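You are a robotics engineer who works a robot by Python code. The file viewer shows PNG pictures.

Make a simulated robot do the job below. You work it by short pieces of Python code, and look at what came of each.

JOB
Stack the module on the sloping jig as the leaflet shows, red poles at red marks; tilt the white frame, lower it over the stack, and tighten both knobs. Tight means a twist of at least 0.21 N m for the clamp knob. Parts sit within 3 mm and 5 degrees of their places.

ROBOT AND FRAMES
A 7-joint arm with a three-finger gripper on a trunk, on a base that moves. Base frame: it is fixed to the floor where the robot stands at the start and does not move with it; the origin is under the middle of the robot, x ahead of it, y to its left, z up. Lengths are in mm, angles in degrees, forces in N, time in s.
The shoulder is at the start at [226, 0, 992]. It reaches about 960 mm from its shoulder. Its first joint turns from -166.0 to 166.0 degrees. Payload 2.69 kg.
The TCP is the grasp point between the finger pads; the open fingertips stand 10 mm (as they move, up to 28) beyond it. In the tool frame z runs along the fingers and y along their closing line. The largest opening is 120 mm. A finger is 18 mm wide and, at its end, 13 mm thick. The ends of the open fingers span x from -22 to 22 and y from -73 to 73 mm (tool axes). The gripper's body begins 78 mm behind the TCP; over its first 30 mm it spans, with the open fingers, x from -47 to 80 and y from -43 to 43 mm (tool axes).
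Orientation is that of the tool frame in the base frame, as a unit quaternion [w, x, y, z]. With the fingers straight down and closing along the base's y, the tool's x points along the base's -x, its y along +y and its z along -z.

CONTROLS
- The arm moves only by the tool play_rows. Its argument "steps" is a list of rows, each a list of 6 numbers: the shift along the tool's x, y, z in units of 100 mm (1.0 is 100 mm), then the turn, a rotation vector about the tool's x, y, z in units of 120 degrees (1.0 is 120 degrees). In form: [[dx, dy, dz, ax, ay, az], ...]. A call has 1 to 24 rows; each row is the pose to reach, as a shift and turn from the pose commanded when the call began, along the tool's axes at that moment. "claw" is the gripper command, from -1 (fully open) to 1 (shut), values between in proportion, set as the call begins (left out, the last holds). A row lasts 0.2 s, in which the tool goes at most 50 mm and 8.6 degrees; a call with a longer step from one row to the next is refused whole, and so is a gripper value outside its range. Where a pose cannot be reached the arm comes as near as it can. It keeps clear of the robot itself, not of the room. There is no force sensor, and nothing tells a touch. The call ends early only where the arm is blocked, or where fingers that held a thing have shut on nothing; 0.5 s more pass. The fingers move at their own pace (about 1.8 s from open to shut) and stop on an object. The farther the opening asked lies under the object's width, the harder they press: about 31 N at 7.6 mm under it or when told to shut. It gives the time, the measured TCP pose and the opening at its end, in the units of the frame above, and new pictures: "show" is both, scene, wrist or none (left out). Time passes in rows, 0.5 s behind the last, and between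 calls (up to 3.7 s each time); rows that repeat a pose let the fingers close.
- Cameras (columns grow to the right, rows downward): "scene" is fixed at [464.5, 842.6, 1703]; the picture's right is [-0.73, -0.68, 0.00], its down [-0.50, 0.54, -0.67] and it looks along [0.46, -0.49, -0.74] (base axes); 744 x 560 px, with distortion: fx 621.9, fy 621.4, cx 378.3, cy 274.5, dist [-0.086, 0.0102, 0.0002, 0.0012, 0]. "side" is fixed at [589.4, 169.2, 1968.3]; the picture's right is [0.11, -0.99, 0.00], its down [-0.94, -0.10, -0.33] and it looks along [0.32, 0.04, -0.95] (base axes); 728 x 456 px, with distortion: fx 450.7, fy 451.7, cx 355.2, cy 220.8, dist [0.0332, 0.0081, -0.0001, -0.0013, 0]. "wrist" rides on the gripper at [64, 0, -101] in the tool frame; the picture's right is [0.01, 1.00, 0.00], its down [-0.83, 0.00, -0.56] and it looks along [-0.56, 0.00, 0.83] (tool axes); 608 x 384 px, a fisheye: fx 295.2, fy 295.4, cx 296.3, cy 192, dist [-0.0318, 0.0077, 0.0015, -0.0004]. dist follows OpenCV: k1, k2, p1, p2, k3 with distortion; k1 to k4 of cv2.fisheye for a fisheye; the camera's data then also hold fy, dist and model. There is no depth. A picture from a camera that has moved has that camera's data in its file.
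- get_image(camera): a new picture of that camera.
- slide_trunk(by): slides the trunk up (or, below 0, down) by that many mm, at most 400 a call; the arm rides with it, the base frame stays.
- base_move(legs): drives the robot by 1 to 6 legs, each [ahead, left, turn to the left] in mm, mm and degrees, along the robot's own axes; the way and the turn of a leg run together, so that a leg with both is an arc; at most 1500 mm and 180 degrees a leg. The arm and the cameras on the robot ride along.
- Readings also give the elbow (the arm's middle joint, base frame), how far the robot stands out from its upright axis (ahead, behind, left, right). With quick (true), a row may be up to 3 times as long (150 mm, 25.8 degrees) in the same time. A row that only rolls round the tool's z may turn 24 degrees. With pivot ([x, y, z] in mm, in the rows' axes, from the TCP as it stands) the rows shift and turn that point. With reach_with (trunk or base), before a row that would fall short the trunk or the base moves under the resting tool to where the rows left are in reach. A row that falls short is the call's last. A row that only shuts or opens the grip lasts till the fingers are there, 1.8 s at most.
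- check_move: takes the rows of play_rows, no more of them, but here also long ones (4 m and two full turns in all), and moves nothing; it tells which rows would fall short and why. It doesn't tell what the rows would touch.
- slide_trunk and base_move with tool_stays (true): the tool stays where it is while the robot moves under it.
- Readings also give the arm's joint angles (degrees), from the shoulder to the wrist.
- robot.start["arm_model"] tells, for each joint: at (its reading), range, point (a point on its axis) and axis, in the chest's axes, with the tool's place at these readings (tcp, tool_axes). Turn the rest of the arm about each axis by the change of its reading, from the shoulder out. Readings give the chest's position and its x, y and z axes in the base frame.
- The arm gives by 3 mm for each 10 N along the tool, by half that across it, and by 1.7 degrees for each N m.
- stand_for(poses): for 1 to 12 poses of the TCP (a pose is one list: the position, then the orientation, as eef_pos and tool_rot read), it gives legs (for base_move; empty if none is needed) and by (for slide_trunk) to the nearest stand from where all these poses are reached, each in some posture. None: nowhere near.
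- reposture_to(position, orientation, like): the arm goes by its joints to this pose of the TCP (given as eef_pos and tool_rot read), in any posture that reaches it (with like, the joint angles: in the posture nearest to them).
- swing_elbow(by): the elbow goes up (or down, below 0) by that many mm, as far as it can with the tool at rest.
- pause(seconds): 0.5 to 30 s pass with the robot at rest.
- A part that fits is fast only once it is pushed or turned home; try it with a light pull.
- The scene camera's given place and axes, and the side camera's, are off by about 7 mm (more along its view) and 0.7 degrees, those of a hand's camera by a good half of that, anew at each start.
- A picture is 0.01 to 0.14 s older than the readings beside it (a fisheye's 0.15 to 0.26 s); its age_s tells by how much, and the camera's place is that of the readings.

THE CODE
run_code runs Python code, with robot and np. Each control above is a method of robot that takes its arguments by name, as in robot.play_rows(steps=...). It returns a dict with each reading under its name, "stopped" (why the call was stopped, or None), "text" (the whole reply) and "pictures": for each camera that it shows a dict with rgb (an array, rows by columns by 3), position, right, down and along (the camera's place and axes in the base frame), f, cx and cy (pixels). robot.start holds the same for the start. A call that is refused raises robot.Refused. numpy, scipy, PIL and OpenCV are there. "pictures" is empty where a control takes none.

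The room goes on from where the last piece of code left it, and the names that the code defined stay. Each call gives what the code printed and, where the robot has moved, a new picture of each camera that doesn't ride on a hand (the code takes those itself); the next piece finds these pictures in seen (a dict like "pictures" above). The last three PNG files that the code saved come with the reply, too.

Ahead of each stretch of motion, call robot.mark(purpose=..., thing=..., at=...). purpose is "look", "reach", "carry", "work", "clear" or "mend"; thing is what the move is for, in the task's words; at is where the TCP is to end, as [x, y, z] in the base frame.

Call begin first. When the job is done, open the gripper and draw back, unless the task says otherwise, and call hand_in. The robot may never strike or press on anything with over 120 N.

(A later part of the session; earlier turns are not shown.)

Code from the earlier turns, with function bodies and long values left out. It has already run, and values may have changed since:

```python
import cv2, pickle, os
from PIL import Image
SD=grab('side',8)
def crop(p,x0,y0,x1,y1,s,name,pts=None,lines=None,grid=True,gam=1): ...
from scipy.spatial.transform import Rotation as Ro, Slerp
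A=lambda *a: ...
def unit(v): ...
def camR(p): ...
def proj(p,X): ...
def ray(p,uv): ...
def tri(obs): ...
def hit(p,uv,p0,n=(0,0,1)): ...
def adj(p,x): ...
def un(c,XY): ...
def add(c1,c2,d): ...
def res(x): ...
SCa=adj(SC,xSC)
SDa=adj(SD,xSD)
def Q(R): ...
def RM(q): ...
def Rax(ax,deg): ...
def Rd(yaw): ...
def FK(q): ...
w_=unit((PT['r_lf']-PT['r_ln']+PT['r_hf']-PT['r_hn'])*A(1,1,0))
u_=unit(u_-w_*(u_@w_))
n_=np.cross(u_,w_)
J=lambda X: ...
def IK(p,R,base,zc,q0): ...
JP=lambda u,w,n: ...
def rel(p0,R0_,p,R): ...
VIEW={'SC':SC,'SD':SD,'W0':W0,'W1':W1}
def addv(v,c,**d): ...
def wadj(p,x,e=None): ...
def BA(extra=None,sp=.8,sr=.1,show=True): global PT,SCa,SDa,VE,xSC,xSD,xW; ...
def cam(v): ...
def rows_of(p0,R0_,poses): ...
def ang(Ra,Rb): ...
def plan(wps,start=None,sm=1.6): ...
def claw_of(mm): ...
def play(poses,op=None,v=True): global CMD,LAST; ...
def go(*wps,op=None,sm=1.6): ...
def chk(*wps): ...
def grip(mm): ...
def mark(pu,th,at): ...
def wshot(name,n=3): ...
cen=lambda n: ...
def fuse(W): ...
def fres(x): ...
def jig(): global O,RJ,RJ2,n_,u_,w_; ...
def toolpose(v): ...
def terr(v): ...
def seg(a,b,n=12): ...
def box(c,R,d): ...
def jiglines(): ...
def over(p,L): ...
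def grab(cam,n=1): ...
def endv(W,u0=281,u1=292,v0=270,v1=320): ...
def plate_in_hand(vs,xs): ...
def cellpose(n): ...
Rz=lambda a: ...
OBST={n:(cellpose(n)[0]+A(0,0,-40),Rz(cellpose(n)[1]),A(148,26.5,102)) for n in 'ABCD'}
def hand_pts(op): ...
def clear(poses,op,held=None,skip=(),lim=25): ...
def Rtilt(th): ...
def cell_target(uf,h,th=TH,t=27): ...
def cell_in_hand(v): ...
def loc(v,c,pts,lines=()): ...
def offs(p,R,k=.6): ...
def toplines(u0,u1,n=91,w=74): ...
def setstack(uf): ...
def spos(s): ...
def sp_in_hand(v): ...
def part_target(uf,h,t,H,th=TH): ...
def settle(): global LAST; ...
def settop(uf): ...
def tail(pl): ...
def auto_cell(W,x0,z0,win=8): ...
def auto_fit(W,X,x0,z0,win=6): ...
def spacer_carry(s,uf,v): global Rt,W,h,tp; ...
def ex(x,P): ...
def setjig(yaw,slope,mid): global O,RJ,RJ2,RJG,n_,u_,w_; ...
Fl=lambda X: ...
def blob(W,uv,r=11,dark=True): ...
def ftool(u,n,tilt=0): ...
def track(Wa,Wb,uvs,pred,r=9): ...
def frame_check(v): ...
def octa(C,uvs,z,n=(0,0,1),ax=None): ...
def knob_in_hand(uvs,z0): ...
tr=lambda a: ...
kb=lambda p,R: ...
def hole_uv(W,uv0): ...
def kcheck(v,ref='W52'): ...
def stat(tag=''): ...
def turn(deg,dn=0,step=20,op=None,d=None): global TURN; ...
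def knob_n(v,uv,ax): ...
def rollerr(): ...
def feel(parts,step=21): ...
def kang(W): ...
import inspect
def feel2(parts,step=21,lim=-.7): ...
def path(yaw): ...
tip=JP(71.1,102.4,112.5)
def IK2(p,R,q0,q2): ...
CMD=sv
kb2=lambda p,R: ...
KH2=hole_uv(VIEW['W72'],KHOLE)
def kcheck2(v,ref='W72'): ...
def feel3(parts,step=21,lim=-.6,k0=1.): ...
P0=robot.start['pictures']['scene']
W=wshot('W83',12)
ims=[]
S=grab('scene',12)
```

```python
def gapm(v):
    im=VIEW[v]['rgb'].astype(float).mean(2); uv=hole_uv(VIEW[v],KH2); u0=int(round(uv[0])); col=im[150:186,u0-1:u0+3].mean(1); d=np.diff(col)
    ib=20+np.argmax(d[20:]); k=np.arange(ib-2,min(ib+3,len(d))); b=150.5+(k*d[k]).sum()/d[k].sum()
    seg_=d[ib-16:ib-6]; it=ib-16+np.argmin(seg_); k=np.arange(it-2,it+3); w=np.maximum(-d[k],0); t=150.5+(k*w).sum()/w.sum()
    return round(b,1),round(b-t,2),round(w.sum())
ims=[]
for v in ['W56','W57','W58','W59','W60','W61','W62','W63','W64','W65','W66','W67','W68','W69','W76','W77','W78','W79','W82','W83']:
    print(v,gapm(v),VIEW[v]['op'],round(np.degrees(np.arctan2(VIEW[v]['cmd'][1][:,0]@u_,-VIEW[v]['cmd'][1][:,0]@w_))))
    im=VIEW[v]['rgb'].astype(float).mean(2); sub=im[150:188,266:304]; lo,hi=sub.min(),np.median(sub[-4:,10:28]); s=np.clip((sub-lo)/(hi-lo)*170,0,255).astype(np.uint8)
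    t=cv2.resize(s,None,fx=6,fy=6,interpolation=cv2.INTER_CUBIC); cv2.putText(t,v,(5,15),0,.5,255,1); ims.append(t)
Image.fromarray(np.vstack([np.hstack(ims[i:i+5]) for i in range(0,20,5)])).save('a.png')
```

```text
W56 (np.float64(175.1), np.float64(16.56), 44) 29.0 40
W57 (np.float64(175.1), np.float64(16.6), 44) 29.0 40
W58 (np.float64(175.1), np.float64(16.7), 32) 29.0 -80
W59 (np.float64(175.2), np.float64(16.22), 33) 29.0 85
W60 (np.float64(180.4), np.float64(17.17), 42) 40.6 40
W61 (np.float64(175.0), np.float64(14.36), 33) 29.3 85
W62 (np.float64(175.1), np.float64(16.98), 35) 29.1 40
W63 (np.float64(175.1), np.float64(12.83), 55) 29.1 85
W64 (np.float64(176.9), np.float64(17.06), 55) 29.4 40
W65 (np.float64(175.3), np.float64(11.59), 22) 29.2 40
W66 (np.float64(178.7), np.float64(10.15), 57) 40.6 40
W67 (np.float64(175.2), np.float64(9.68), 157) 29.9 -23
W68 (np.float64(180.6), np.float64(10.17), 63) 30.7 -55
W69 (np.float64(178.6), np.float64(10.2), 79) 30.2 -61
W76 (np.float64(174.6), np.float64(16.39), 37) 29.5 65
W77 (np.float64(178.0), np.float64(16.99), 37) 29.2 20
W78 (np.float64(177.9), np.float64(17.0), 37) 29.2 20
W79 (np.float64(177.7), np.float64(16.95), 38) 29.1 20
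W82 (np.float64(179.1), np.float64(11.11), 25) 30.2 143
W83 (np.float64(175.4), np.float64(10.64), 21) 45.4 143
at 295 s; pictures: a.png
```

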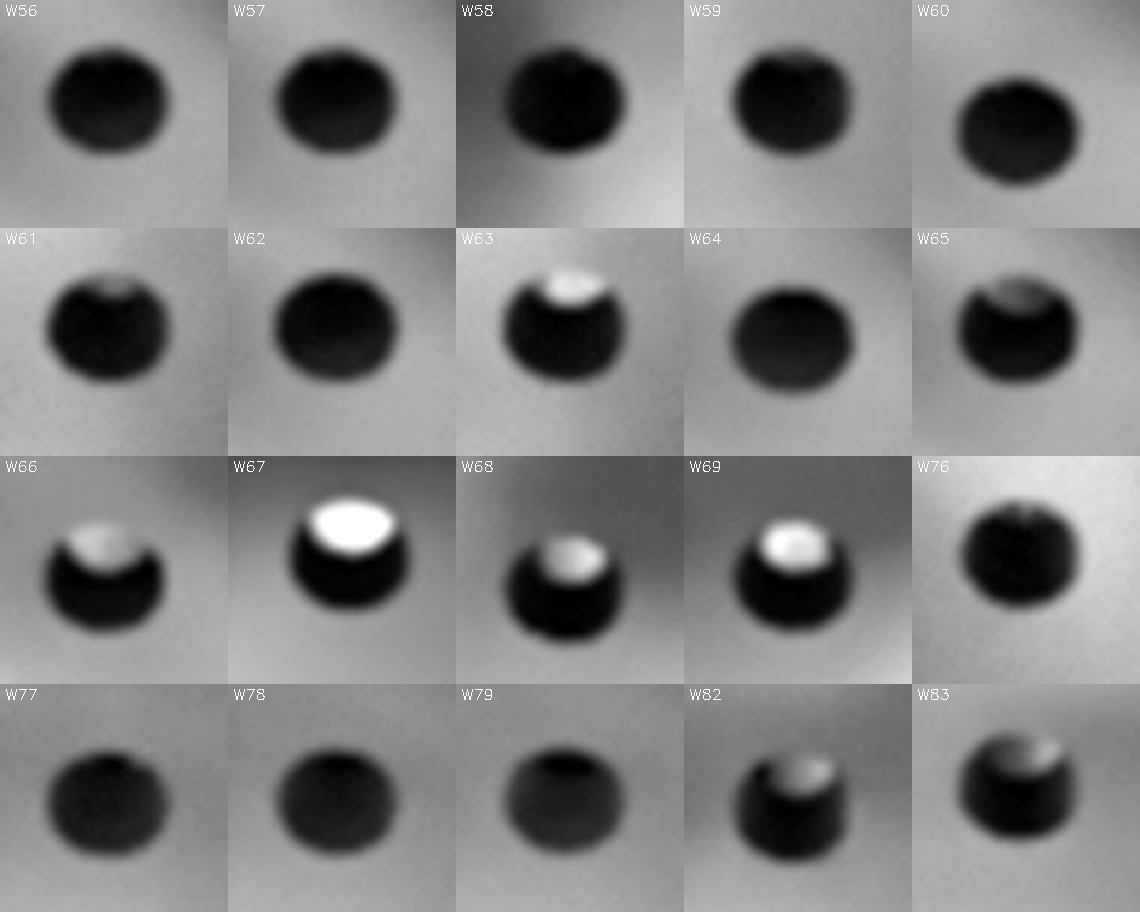

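```python
c5=(225,90,5)
x1=knob_in_hand([None,None,None,un(c5,(447,472)),un(c5,(395,532)),un(c5,(262,553)),un(c5,(140,482)),None],9.)
RK1=VIEW['W69']['cmd'][1]@Rz(x1[3]); print(np.degrees(np.arctan2(RK1[:,0]@u_,-RK1[:,0]@w_)))
RK1=RK1@Rz(135); print(np.degrees(np.arctan2(RK1[:,0]@u_,-RK1[:,0]@w_)),ang(CMD[1],RK1))
OBST['knob2']=(JP(71,102.3,108),np.c_[u_,w_,n_],A(33,33,21))
g1=JP(71.8,-103,128); p0,R0=CMD; S=Slerp([0,1],Ro.from_matrix([R0,RK1])); ut=lambda a:Rax(np.cross(n_,A(0,0,1))/np.linalg.norm(np.cross(n_,A(0,0,1))),a)
wp=[(p0+n_*30,R0,22),(JP(72,65,170),ut(4)@S(.2).as_matrix(),35),(JP(72,-68,170),ut(5)@S(.85).as_matrix(),45),(g1+n_*28,RK1,25),(g1+n_*24,RK1,10)]
pl=tail(plan(wp)); clear(pl,46,lim=30); print(robot.check_move(steps=rows_of(*CMD,pl))['text'])
ims=[]
for v in ['W57','W65','W66']:
    C=cam(v); uv=proj(cam('W57'),tip)[0]; ims.append(crop(C,uv[0]-35,uv[1]-35,uv[0]+25,uv[1]+35,7,None,gam=1.5,grid=False))
Image.fromarray(np.hstack(ims)).save('a.png')
```

```text
knob [-6.73  0.05 16.22 -6.72] 3.3007719284669297
-54.28001066218278
170.71998933781722 27.719989337817236
rows 10 clearance {'postf': (12.3, 2), 'stack': (12.2, 1), 'tabs': (22.4, 2), 'poles': (4.3, 1), 'frame': (4.7, 1), 'ears': (4.7, 1), 'knob2': (-0.8, 2), 'bar': (16.7, 6), 'knob1': (6.8, 10), 'postn': (19.7, 10)}
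every row is in reach
at 295 s; pictures: scene, side, a.png
```

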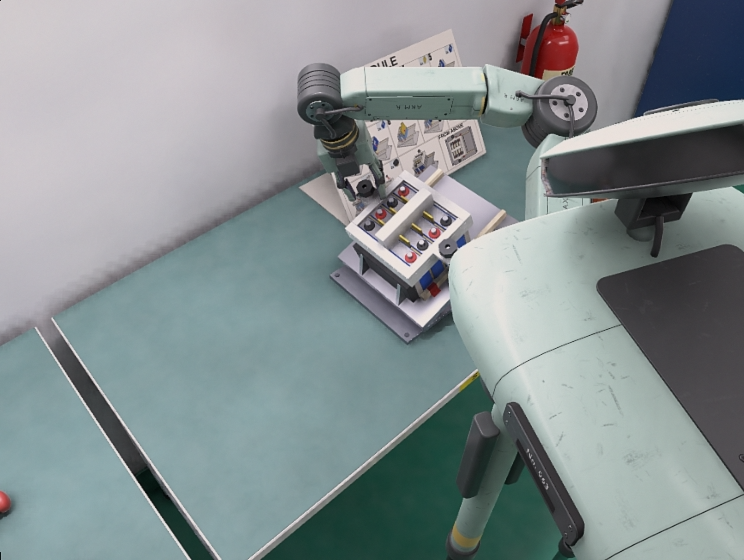

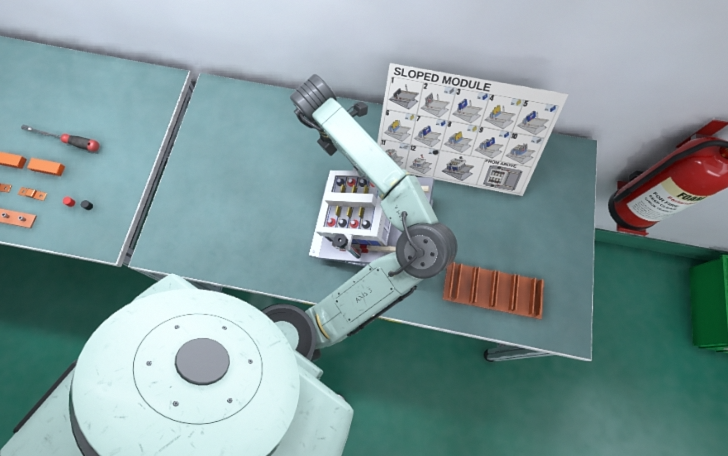

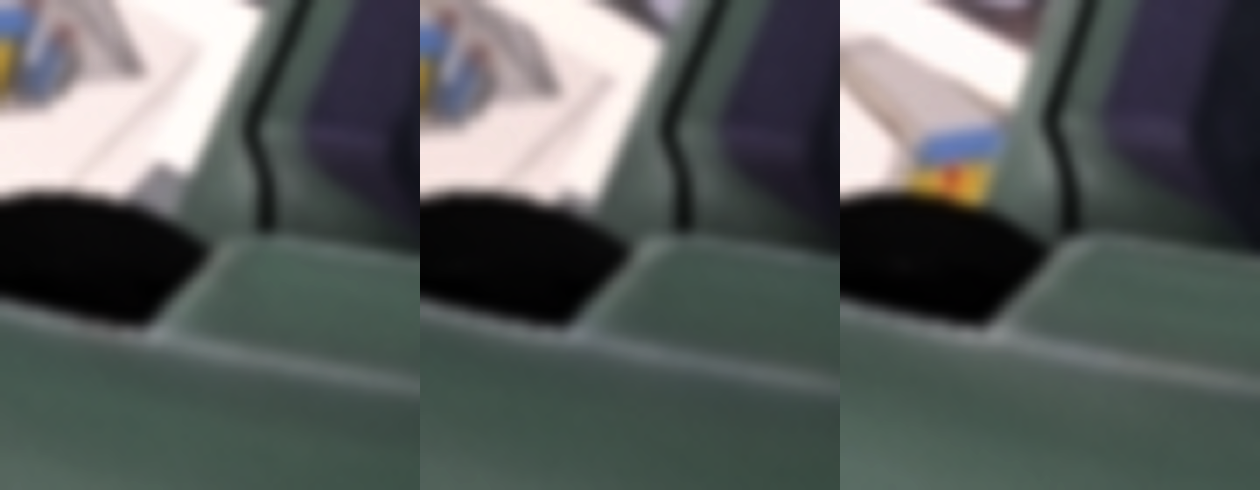

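```python
for v,cc,h,t in [('W58',(528,177,15),(228,475),(372,650)),('W69',(479,246,15),(192,478),(255,635))]:
    C=cam(v); ex=np.linalg.norm(np.diff(proj(C,np.array([JP(70,102.9,97),JP(71,102.1,112.5)])),axis=0)); print(v,'stud above ear',15.5*np.linalg.norm(un(cc,h)-un(cc,t))/ex)
wp=[(p0+n_*33,R0,17),(JP(72,65,171),ut(4)@S(.2).as_matrix(),35),(JP(72,-68,171),ut(5)@S(.85).as_matrix(),45),(g1+n_*29,RK1,25),(g1+n_*24,RK1,10)]
pl=tail(plan(wp)); OBST['knob2']=(JP(71,102.3,108),R0,A(33,33,21)); m=clear(pl,46,lim=30); t=robot.check_move(steps=rows_of(*CMD,pl))['text']; print(t); assert t.startswith('every') and m>2
mark('reach','clamp knob (near stud)',g1)
play(pl); W=wshot('W84',8); fuse(W); crop(W,225,80,345,200,6,'a.png',gam=.7)
Image.fromarray(cv2.resize(W['rgb'],None,fx=2,fy=2,interpolation=cv2.INTER_CUBIC)).save('b.png')
S1=grab('scene',12); crop(S1,335,160,480,290,7,'c.png',gam=.8,grid=False)
```

```text
W58 stud above ear 14.71204014688541
W69 stud above ear 11.534874468529468
rows 11 clearance {'postf': (12.9, 1), 'stack': (11.7, 1), 'tabs': (23.3, 1), 'poles': (4.3, 1), 'frame': (4.2, 1), 'ears': (4.2, 1), 'knob2': (6.2, 2), 'bar': (17.8, 6), 'knob1': (6.8, 11), 'postn': (19.7, 11)}
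every row is in reach
t 297.1 rows 11 cmd [ 871.02  249.88 1015.6 ] err [ 1.38  0.02 -0.4 ] rot [-0.14 -0.14 -0.08] open 45.4 q [ 51. 118. -50. 134. -50. 115.  79.] chest 991.2
W84 cam in cmd [  64.05   -3.29 -102.53] in read [  62.96   -2.76 -102.71]
at 297 s; pictures: scene, side, a.png, b.png, c.png
```

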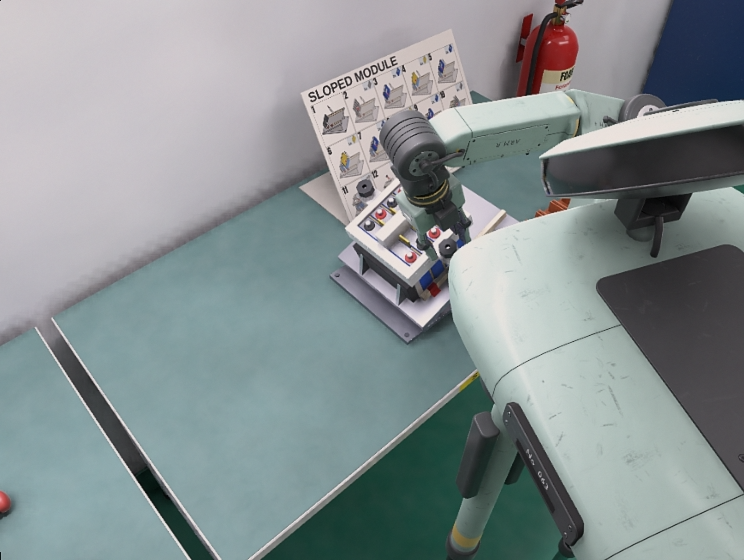

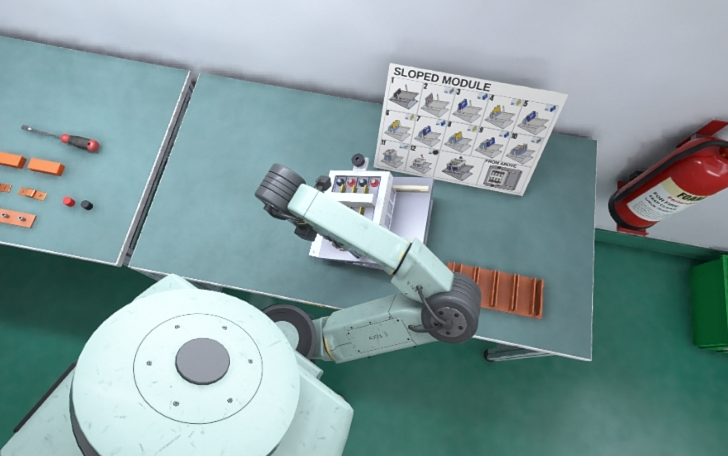

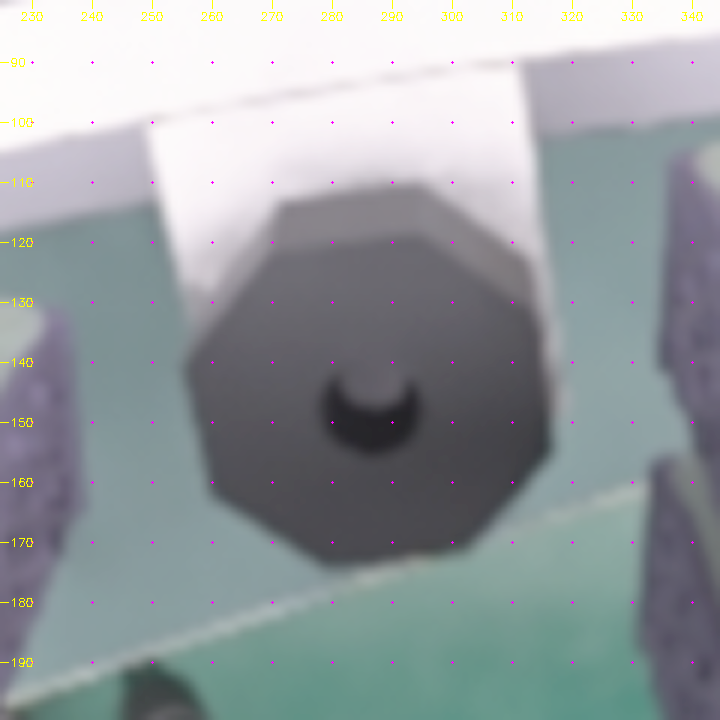

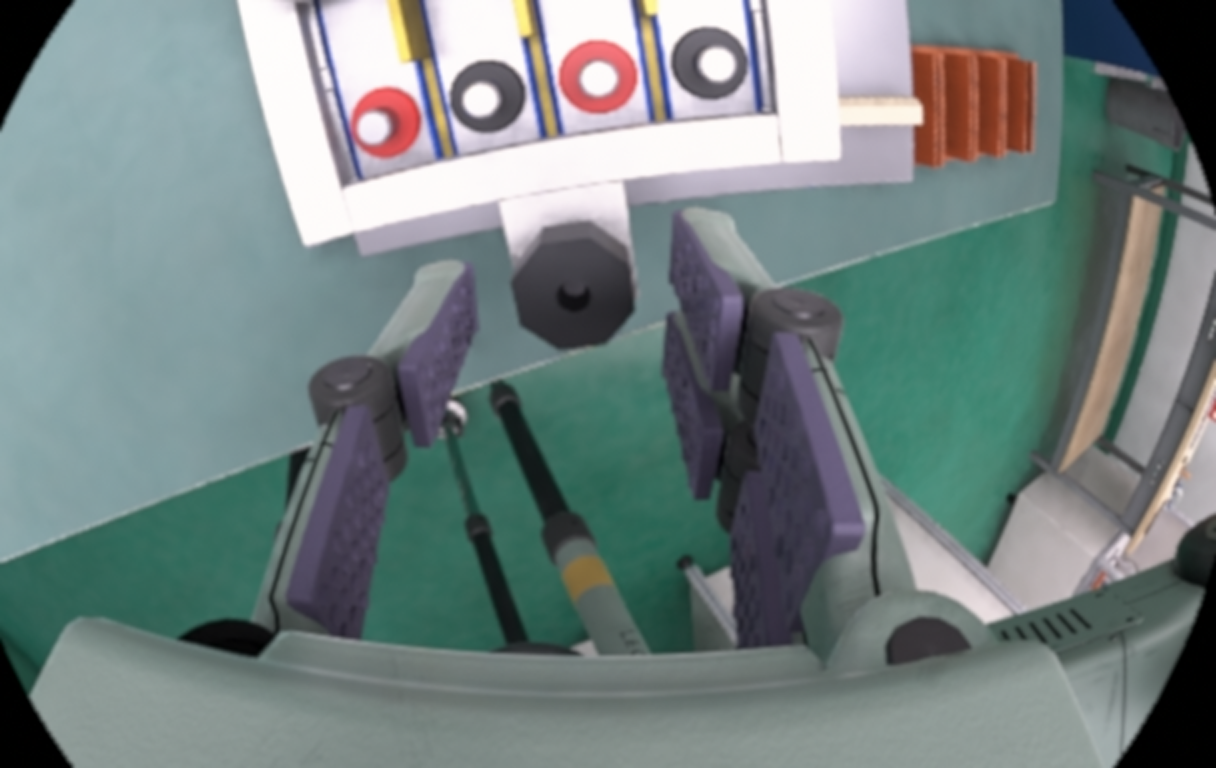

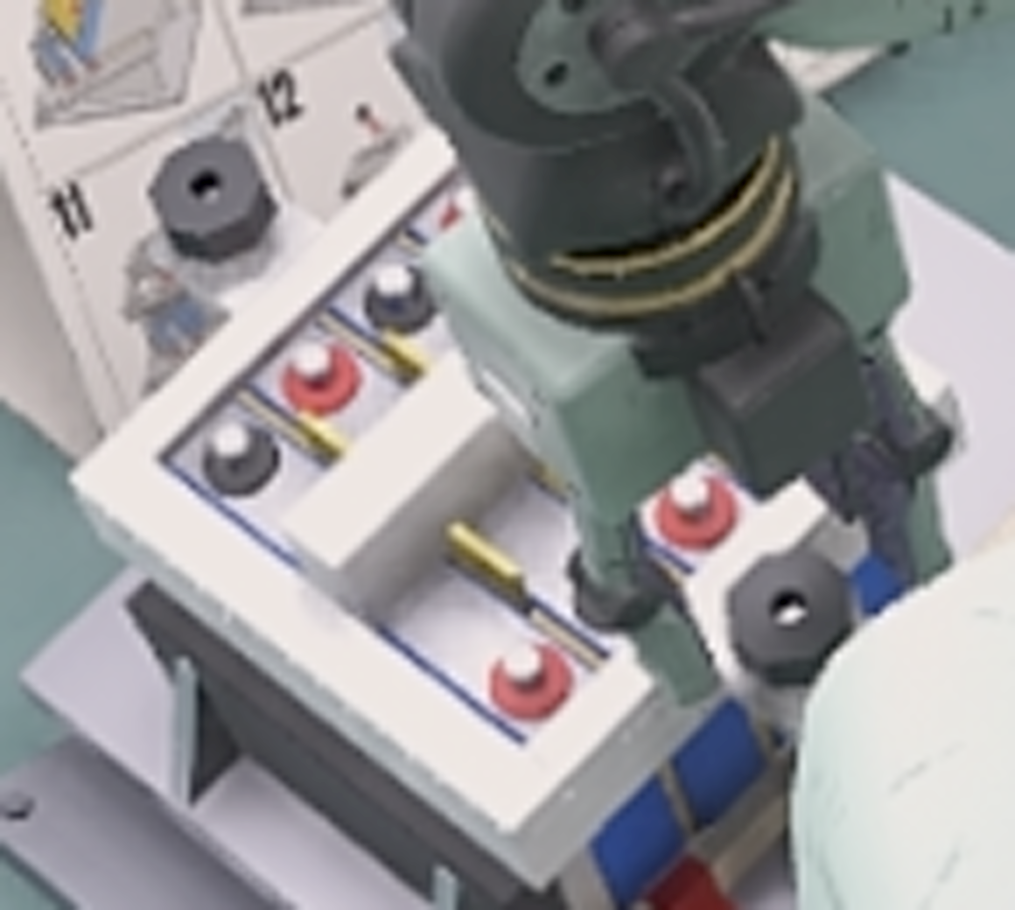

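```python
c6=(225,80,6)
x1=knob_in_hand([un(c6,a) for a in [(275,252),(420,233),(538,315),(554,452),(470,553),(322,568),(211,493),(185,368)]],33.5)
assert abs(x1[0])<3.5 and abs(x1[1])<3 and abs(x1[3])<12
RG=CMD[1]@Rz(x1[3]); g=g1+CMD[1]@A(x1[0]*.5,(x1[1]-.55)*.5,0); print(J(g))
go((g,RG,14)); W=wshot('W85',5); fuse(W); stat('open')
mark('work','clamp knob (near stud)',g)
grip(0); TURN=0; stat('shut'); W=wshot('W86',8); fuse(W); print(kang(W)); crop(W,225,90,345,220,5,'a.png',gam=.7)
play([(g,RG@Rz(a)) for a in (4,7,9,9.8,10)],v=False); TURN=10; stat()
W=wshot('W87',8); fuse(W); print(kang(W)); crop(W,225,90,345,220,5,'b.png',gam=.7)
```

```text
knob [-2.77  0.9  34.7  -7.88] 0.9633578656677741
[  71.75 -104.4   128.  ]
t 298.3 rows 4 cmd [868.97 241.42 993.19] err [-0.17  0.48  0.91] rot [ 0.13  0.12 -0.06] open 45.4 q [ 51. 113. -52. 138. -53. 115.  73.] chest 991.2
W85 cam in cmd [  63.58   -0.67 -101.61] in read [  63.53   -0.78 -100.75]
open turn 237 cmd [  71.75 -104.4   128.  ] read [  71.64 -104.6   129.02] cam [  70.56 -105.2   128.88] roll err 0.00 0.12 q7 72.9 open 45.4
t 299.3 rows 1 cmd [868.97 241.42 993.19] err [-0.37  0.18  2.01] rot [ 0.01 -0.   -0.15] open 28.9 q [ 51. 113. -52. 137. -53. 116.  73.] chest 991.3
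shut turn 0 cmd [  71.75 -104.4   128.  ] read [  72.33 -104.78  129.93] cam [  70.98 -104.65  129.36] roll err 0.14 0.12 q7 72.9 open 28.9
W86 cam in cmd [  64.22   -0.15 -102.04] in read [  64.5    -0.91 -100.17]
(-0.3, -14.2)
 turn 10 cmd [  71.75 -104.4   128.  ] read [  70.53 -104.2   129.56] cam [  69.38 -105.66  129.53] roll err -0.71 -0.81 q7 80.1 open 30.2
W87 cam in cmd [  62.73   -2.93 -102.24] in read [  62.82   -0.66 -100.67]
(-3.2, -14.6)
at 301 s; pictures: scene, side, a.png, b.png
```

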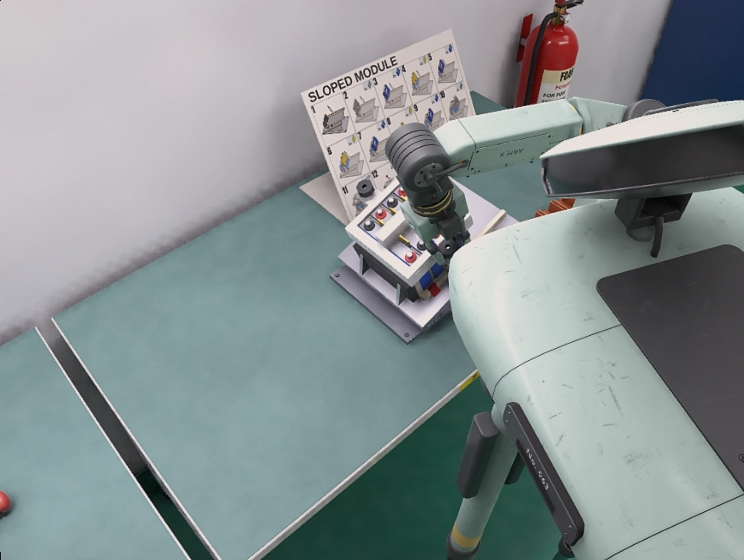

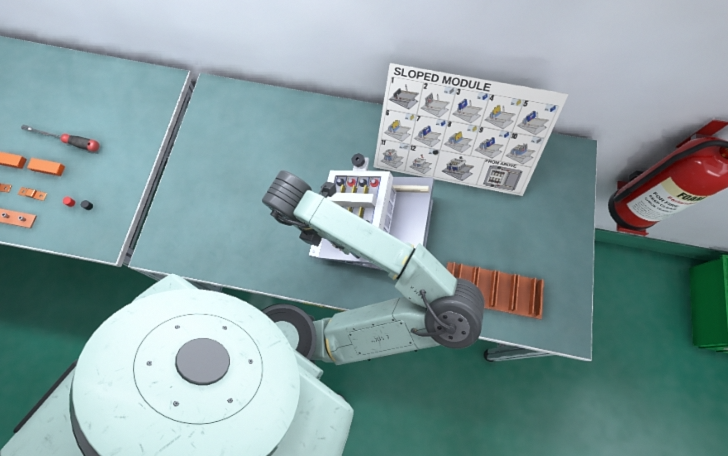

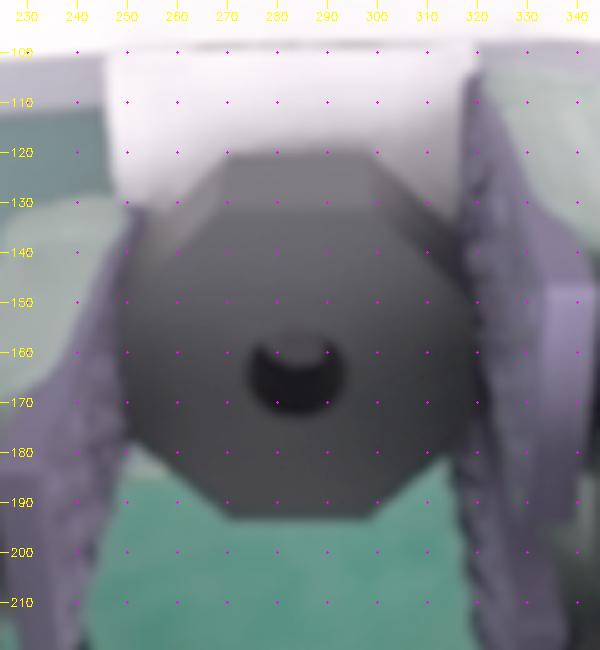

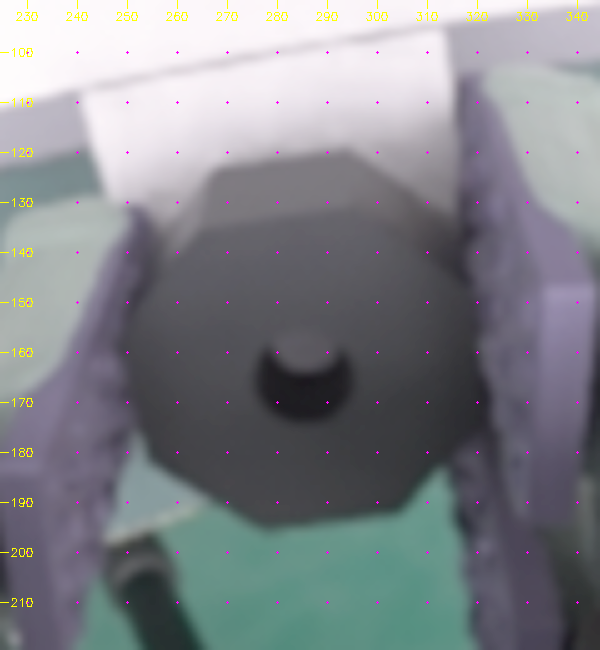

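```python
p0,R0=CMD; pe=A(880,120,1130)
wp=[(p0+n_*30,ut(1)@R0,17),(p0+n_*50+A(0,-25,25),ut(10)@R0,35),(pe,ut(21)@R0,42)]
pl=plan(wp); m=clear(pl,46,lim=40); t=robot.check_move(steps=rows_of(*CMD,pl))['text']; print(t); assert t.startswith('every') and m>1.5
mark('clear','clamp knob (near stud)',pe)
grip(46); stat('open'); play(pl[:3]); play(pl[3:],120)
S2_=grab('scene',12); crop(S2_,320,150,520,350,5,'a.png',gam=.9,grid=False)
D2_=grab('side',12); crop(D2_,290,130,450,290,6,'b.png',gam=.9,grid=False)
W=wshot('W88',8); fuse(W); Image.fromarray(cv2.resize(W['rgb'],None,fx=2,fy=2,interpolation=cv2.INTER_CUBIC)).save('c.png')
```

```text
rows 8 clearance {'postn': (15.0, 1), 'stack': (18.3, 1), 'poles': (30.0, 1), 'frame': (6.5, 1), 'ears': (5.0, 1), 'knob1': (3.5, 2)}
would fall short: row 7, 8 (row 7: the arm would meet the robot's body; short by 17.0 mm and 1.0 degrees; another posture of the arm reaches the last pose; with reach_with the robot looks for a place from which the rows are in reach)
Traceback (most recent call last):
  File "code135", line 3, in <module>
    pl=plan(wp); m=clear(pl,46,lim=40); t=robot.check_move(steps=rows_of(*CMD,pl))['text']; print(t); assert t.startswith('every') and m>1.5
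                                                                                                             ^^^^^^^^^^^^^^^^^^^^^^^^^^^^^^^
AssertionError
at 301 s; pictures: scene, side
```

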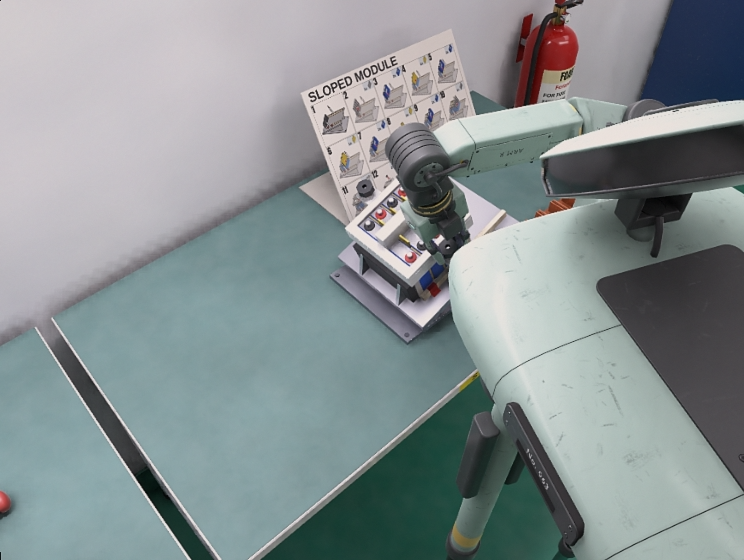

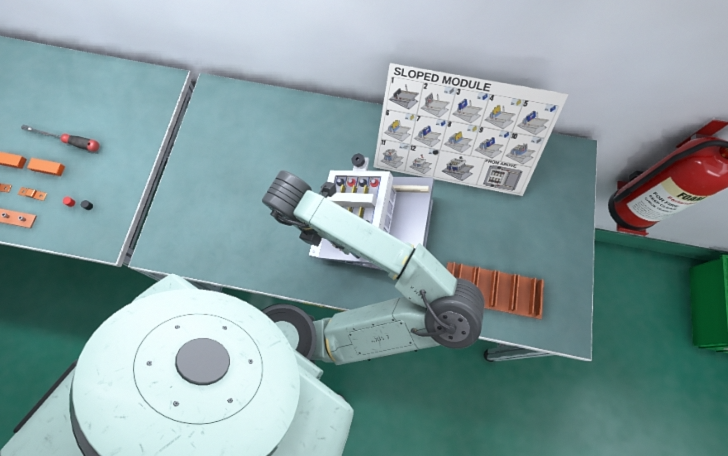

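```python
pe=A(965,30,1085)
wp=[(p0+n_*32,ut(1)@R0,17),(p0+n_*55+A(10,-35,22),ut(9)@R0,35),(pe,ut(21)@R0,45)]
pl=tail(plan(wp)); m=clear(pl,46,lim=40); m2=clear(pl,80,lim=40); t=robot.check_move(steps=rows_of(*CMD,pl))['text']; print(t); assert t.startswith('every') and min(m,m2)>1.5
mark('clear','clamp knob (near stud)',pe)
grip(46); stat('open'); play(pl,120)
S2_=grab('scene',12); crop(S2_,320,150,520,350,5,'a.png',gam=.9,grid=False)
D2_=grab('side',12); crop(D2_,290,130,450,290,6,'b.png',gam=.9,grid=False)
W=wshot('W88',8); fuse(W); Image.fromarray(cv2.resize(W['rgb'],None,fx=2,fy=2,interpolation=cv2.INTER_CUBIC)).save('c.png')
```

```text
rows 11 clearance {'postn': (15.0, 1), 'stack': (18.3, 1), 'poles': (30.0, 1), 'frame': (6.5, 1), 'ears': (5.0, 1), 'knob1': (3.5, 1)}
rows 11 clearance {'postn': (32.0, 1), 'stack': (16.7, 1), 'poles': (27.8, 1), 'frame': (5.1, 1), 'ears': (19.7, 1), 'knob1': (19.4, 3), 'bar': (35.6, 7)}
every row is in reach
t 301.3 rows 1 cmd [868.97 241.42 993.19] err [-0.17  1.18 -1.09] rot [ 0.08 -0.07 -0.45] open 46.3 q [ 53. 116. -52. 137. -53. 113.  81.] chest 991.2
open turn 10 cmd [  71.75 -104.4   128.  ] read [  70.27 -104.66  127.4 ] cam [  69.46 -104.5   127.84] roll err 0.44 0.27 q7 80.9 open 46.3
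t 303.8 rows 11 cmd [ 965.   30. 1085.] err [-1.5  0.8  0.9] rot [-0.22  0.15  0.06] open 120.1 q [ 65. 114. -60.  94. -62. 115.  29.] chest 992.2
W88 cam in cmd [  61.17   -1.95 -102.48] in read [  62.68   -1.07 -101.68]
at 304 s; pictures: scene, side, a.png, b.png, c.png
```

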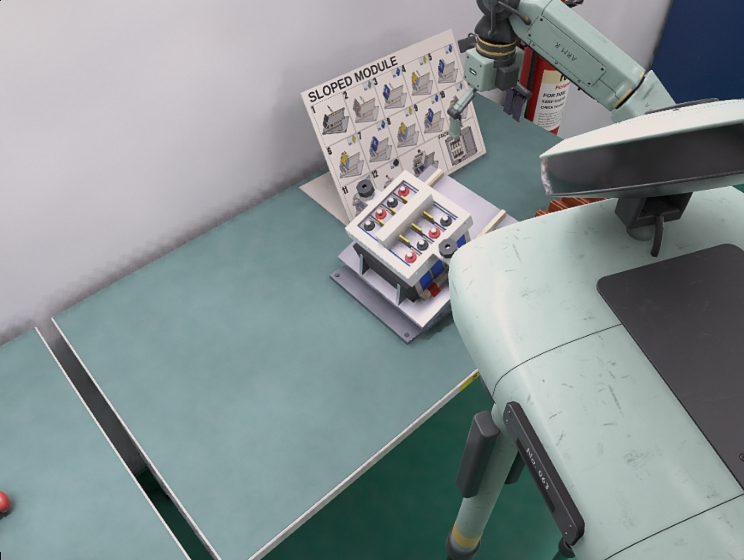

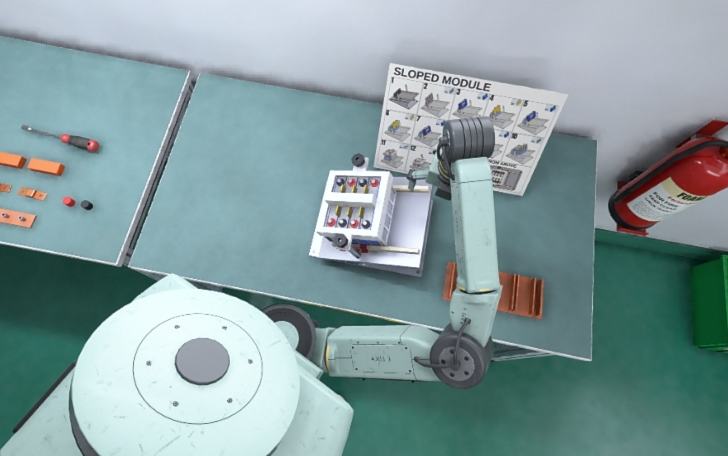

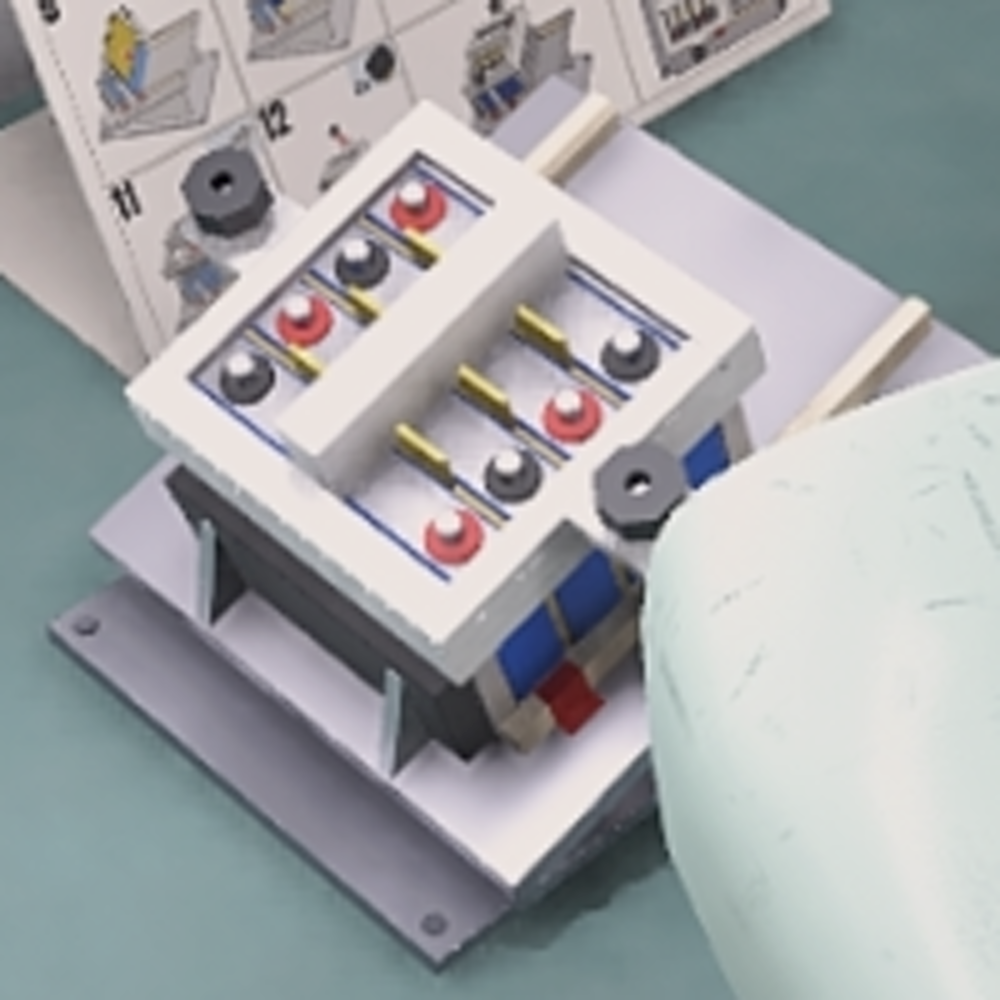

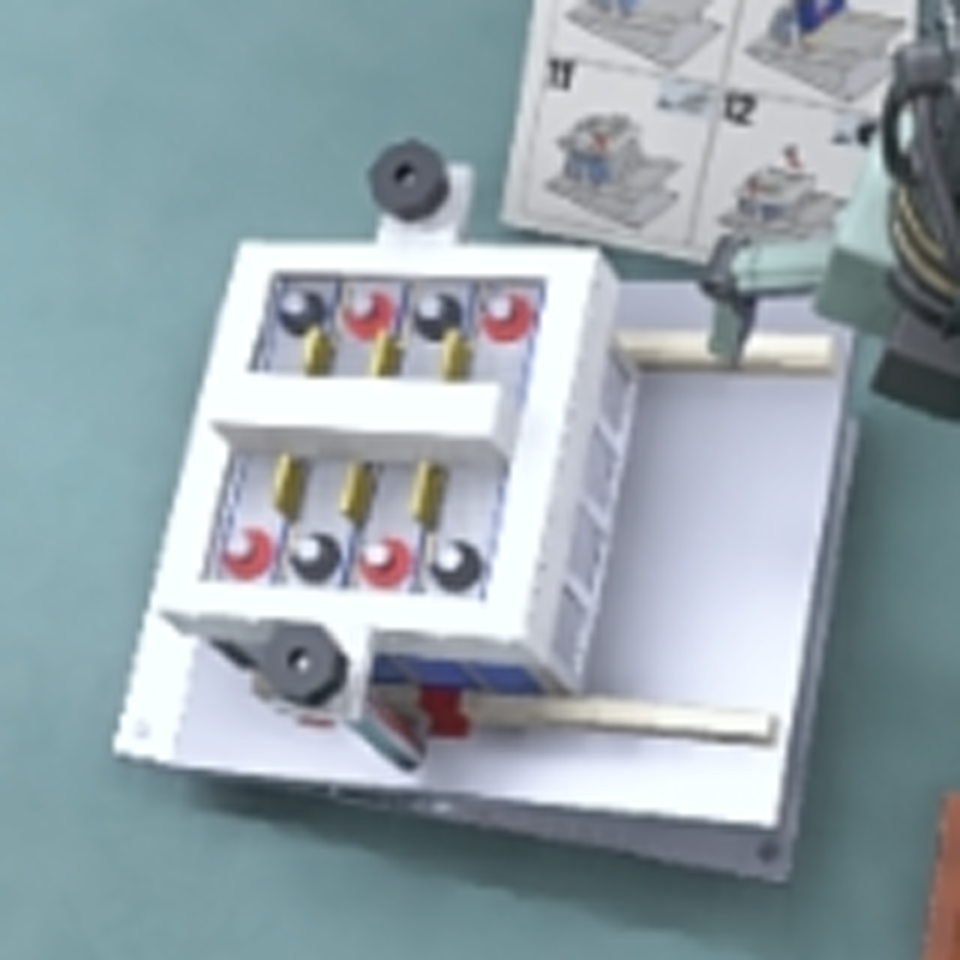

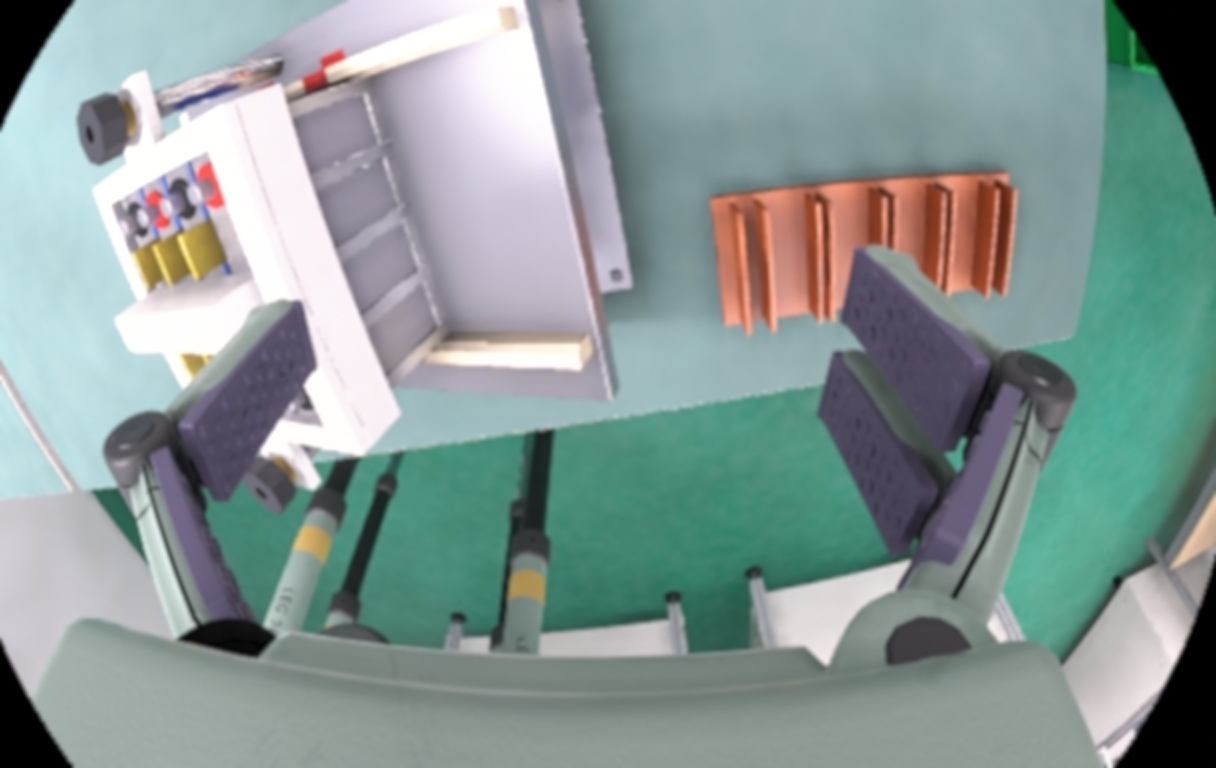

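```python
a=crop(W,30,20,120,100,7,None,gam=1.3,grid=False); b=crop(W,105,195,195,275,7,None,gam=1.3,grid=False)
Image.fromarray(np.hstack([a,b])).save('a.png')
cs=(320,150,5); cd=(290,130,6)
for nm,s,d in [('far-down',(126,394),(241,243)),('far-up',(424,99),(598,250)),('near-down',(443,646),(160,611)),('near-up',(751,322),(524,636)),('knob2',(222,183),(405,176)),('knob1',(638,484),(301,661))]:
    r=tri([SCa,SDa],[un(cs,s),un(cd,d)]) if len(inspect.signature(tri).parameters)==2 else tri([(SCa,un(cs,s)),(SDa,un(cd,d))])
    X=r[0] if isinstance(r,tuple) else r; print(nm,J(X))
Image.fromarray(np.vstack([SD['rgb'],D2_['rgb']])).save('b.png')
```

```text
far-down [-7.37 82.27 97.98]
far-up [150.21  82.13  97.87]
near-down [ -6.8  -79.82  93.93]
near-up [149.67 -79.52  96.16]
knob2 [ 71.32 102.68 120.13]
knob1 [  71.59 -103.25  118.68]
at 304 s; pictures: a.png, b.png
```

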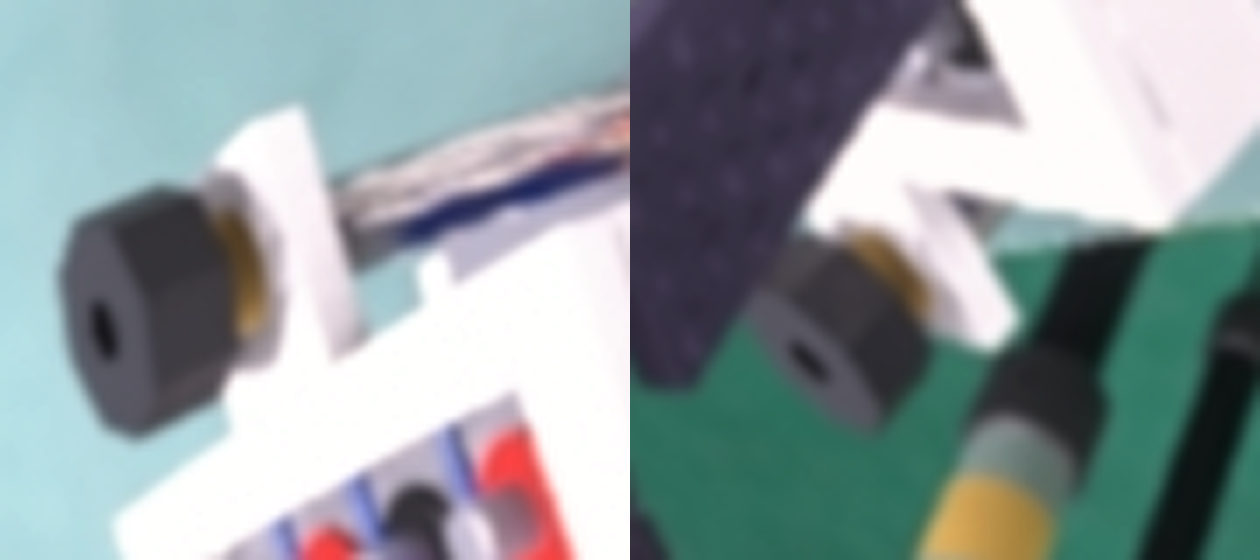

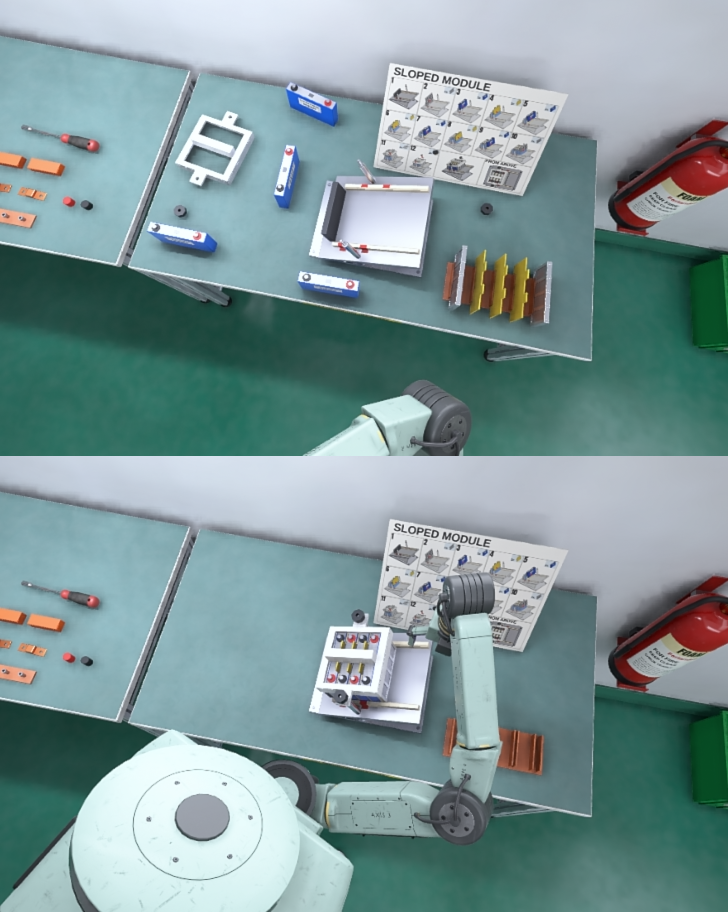

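Request:
hand_in()

```text
Handed in.
```

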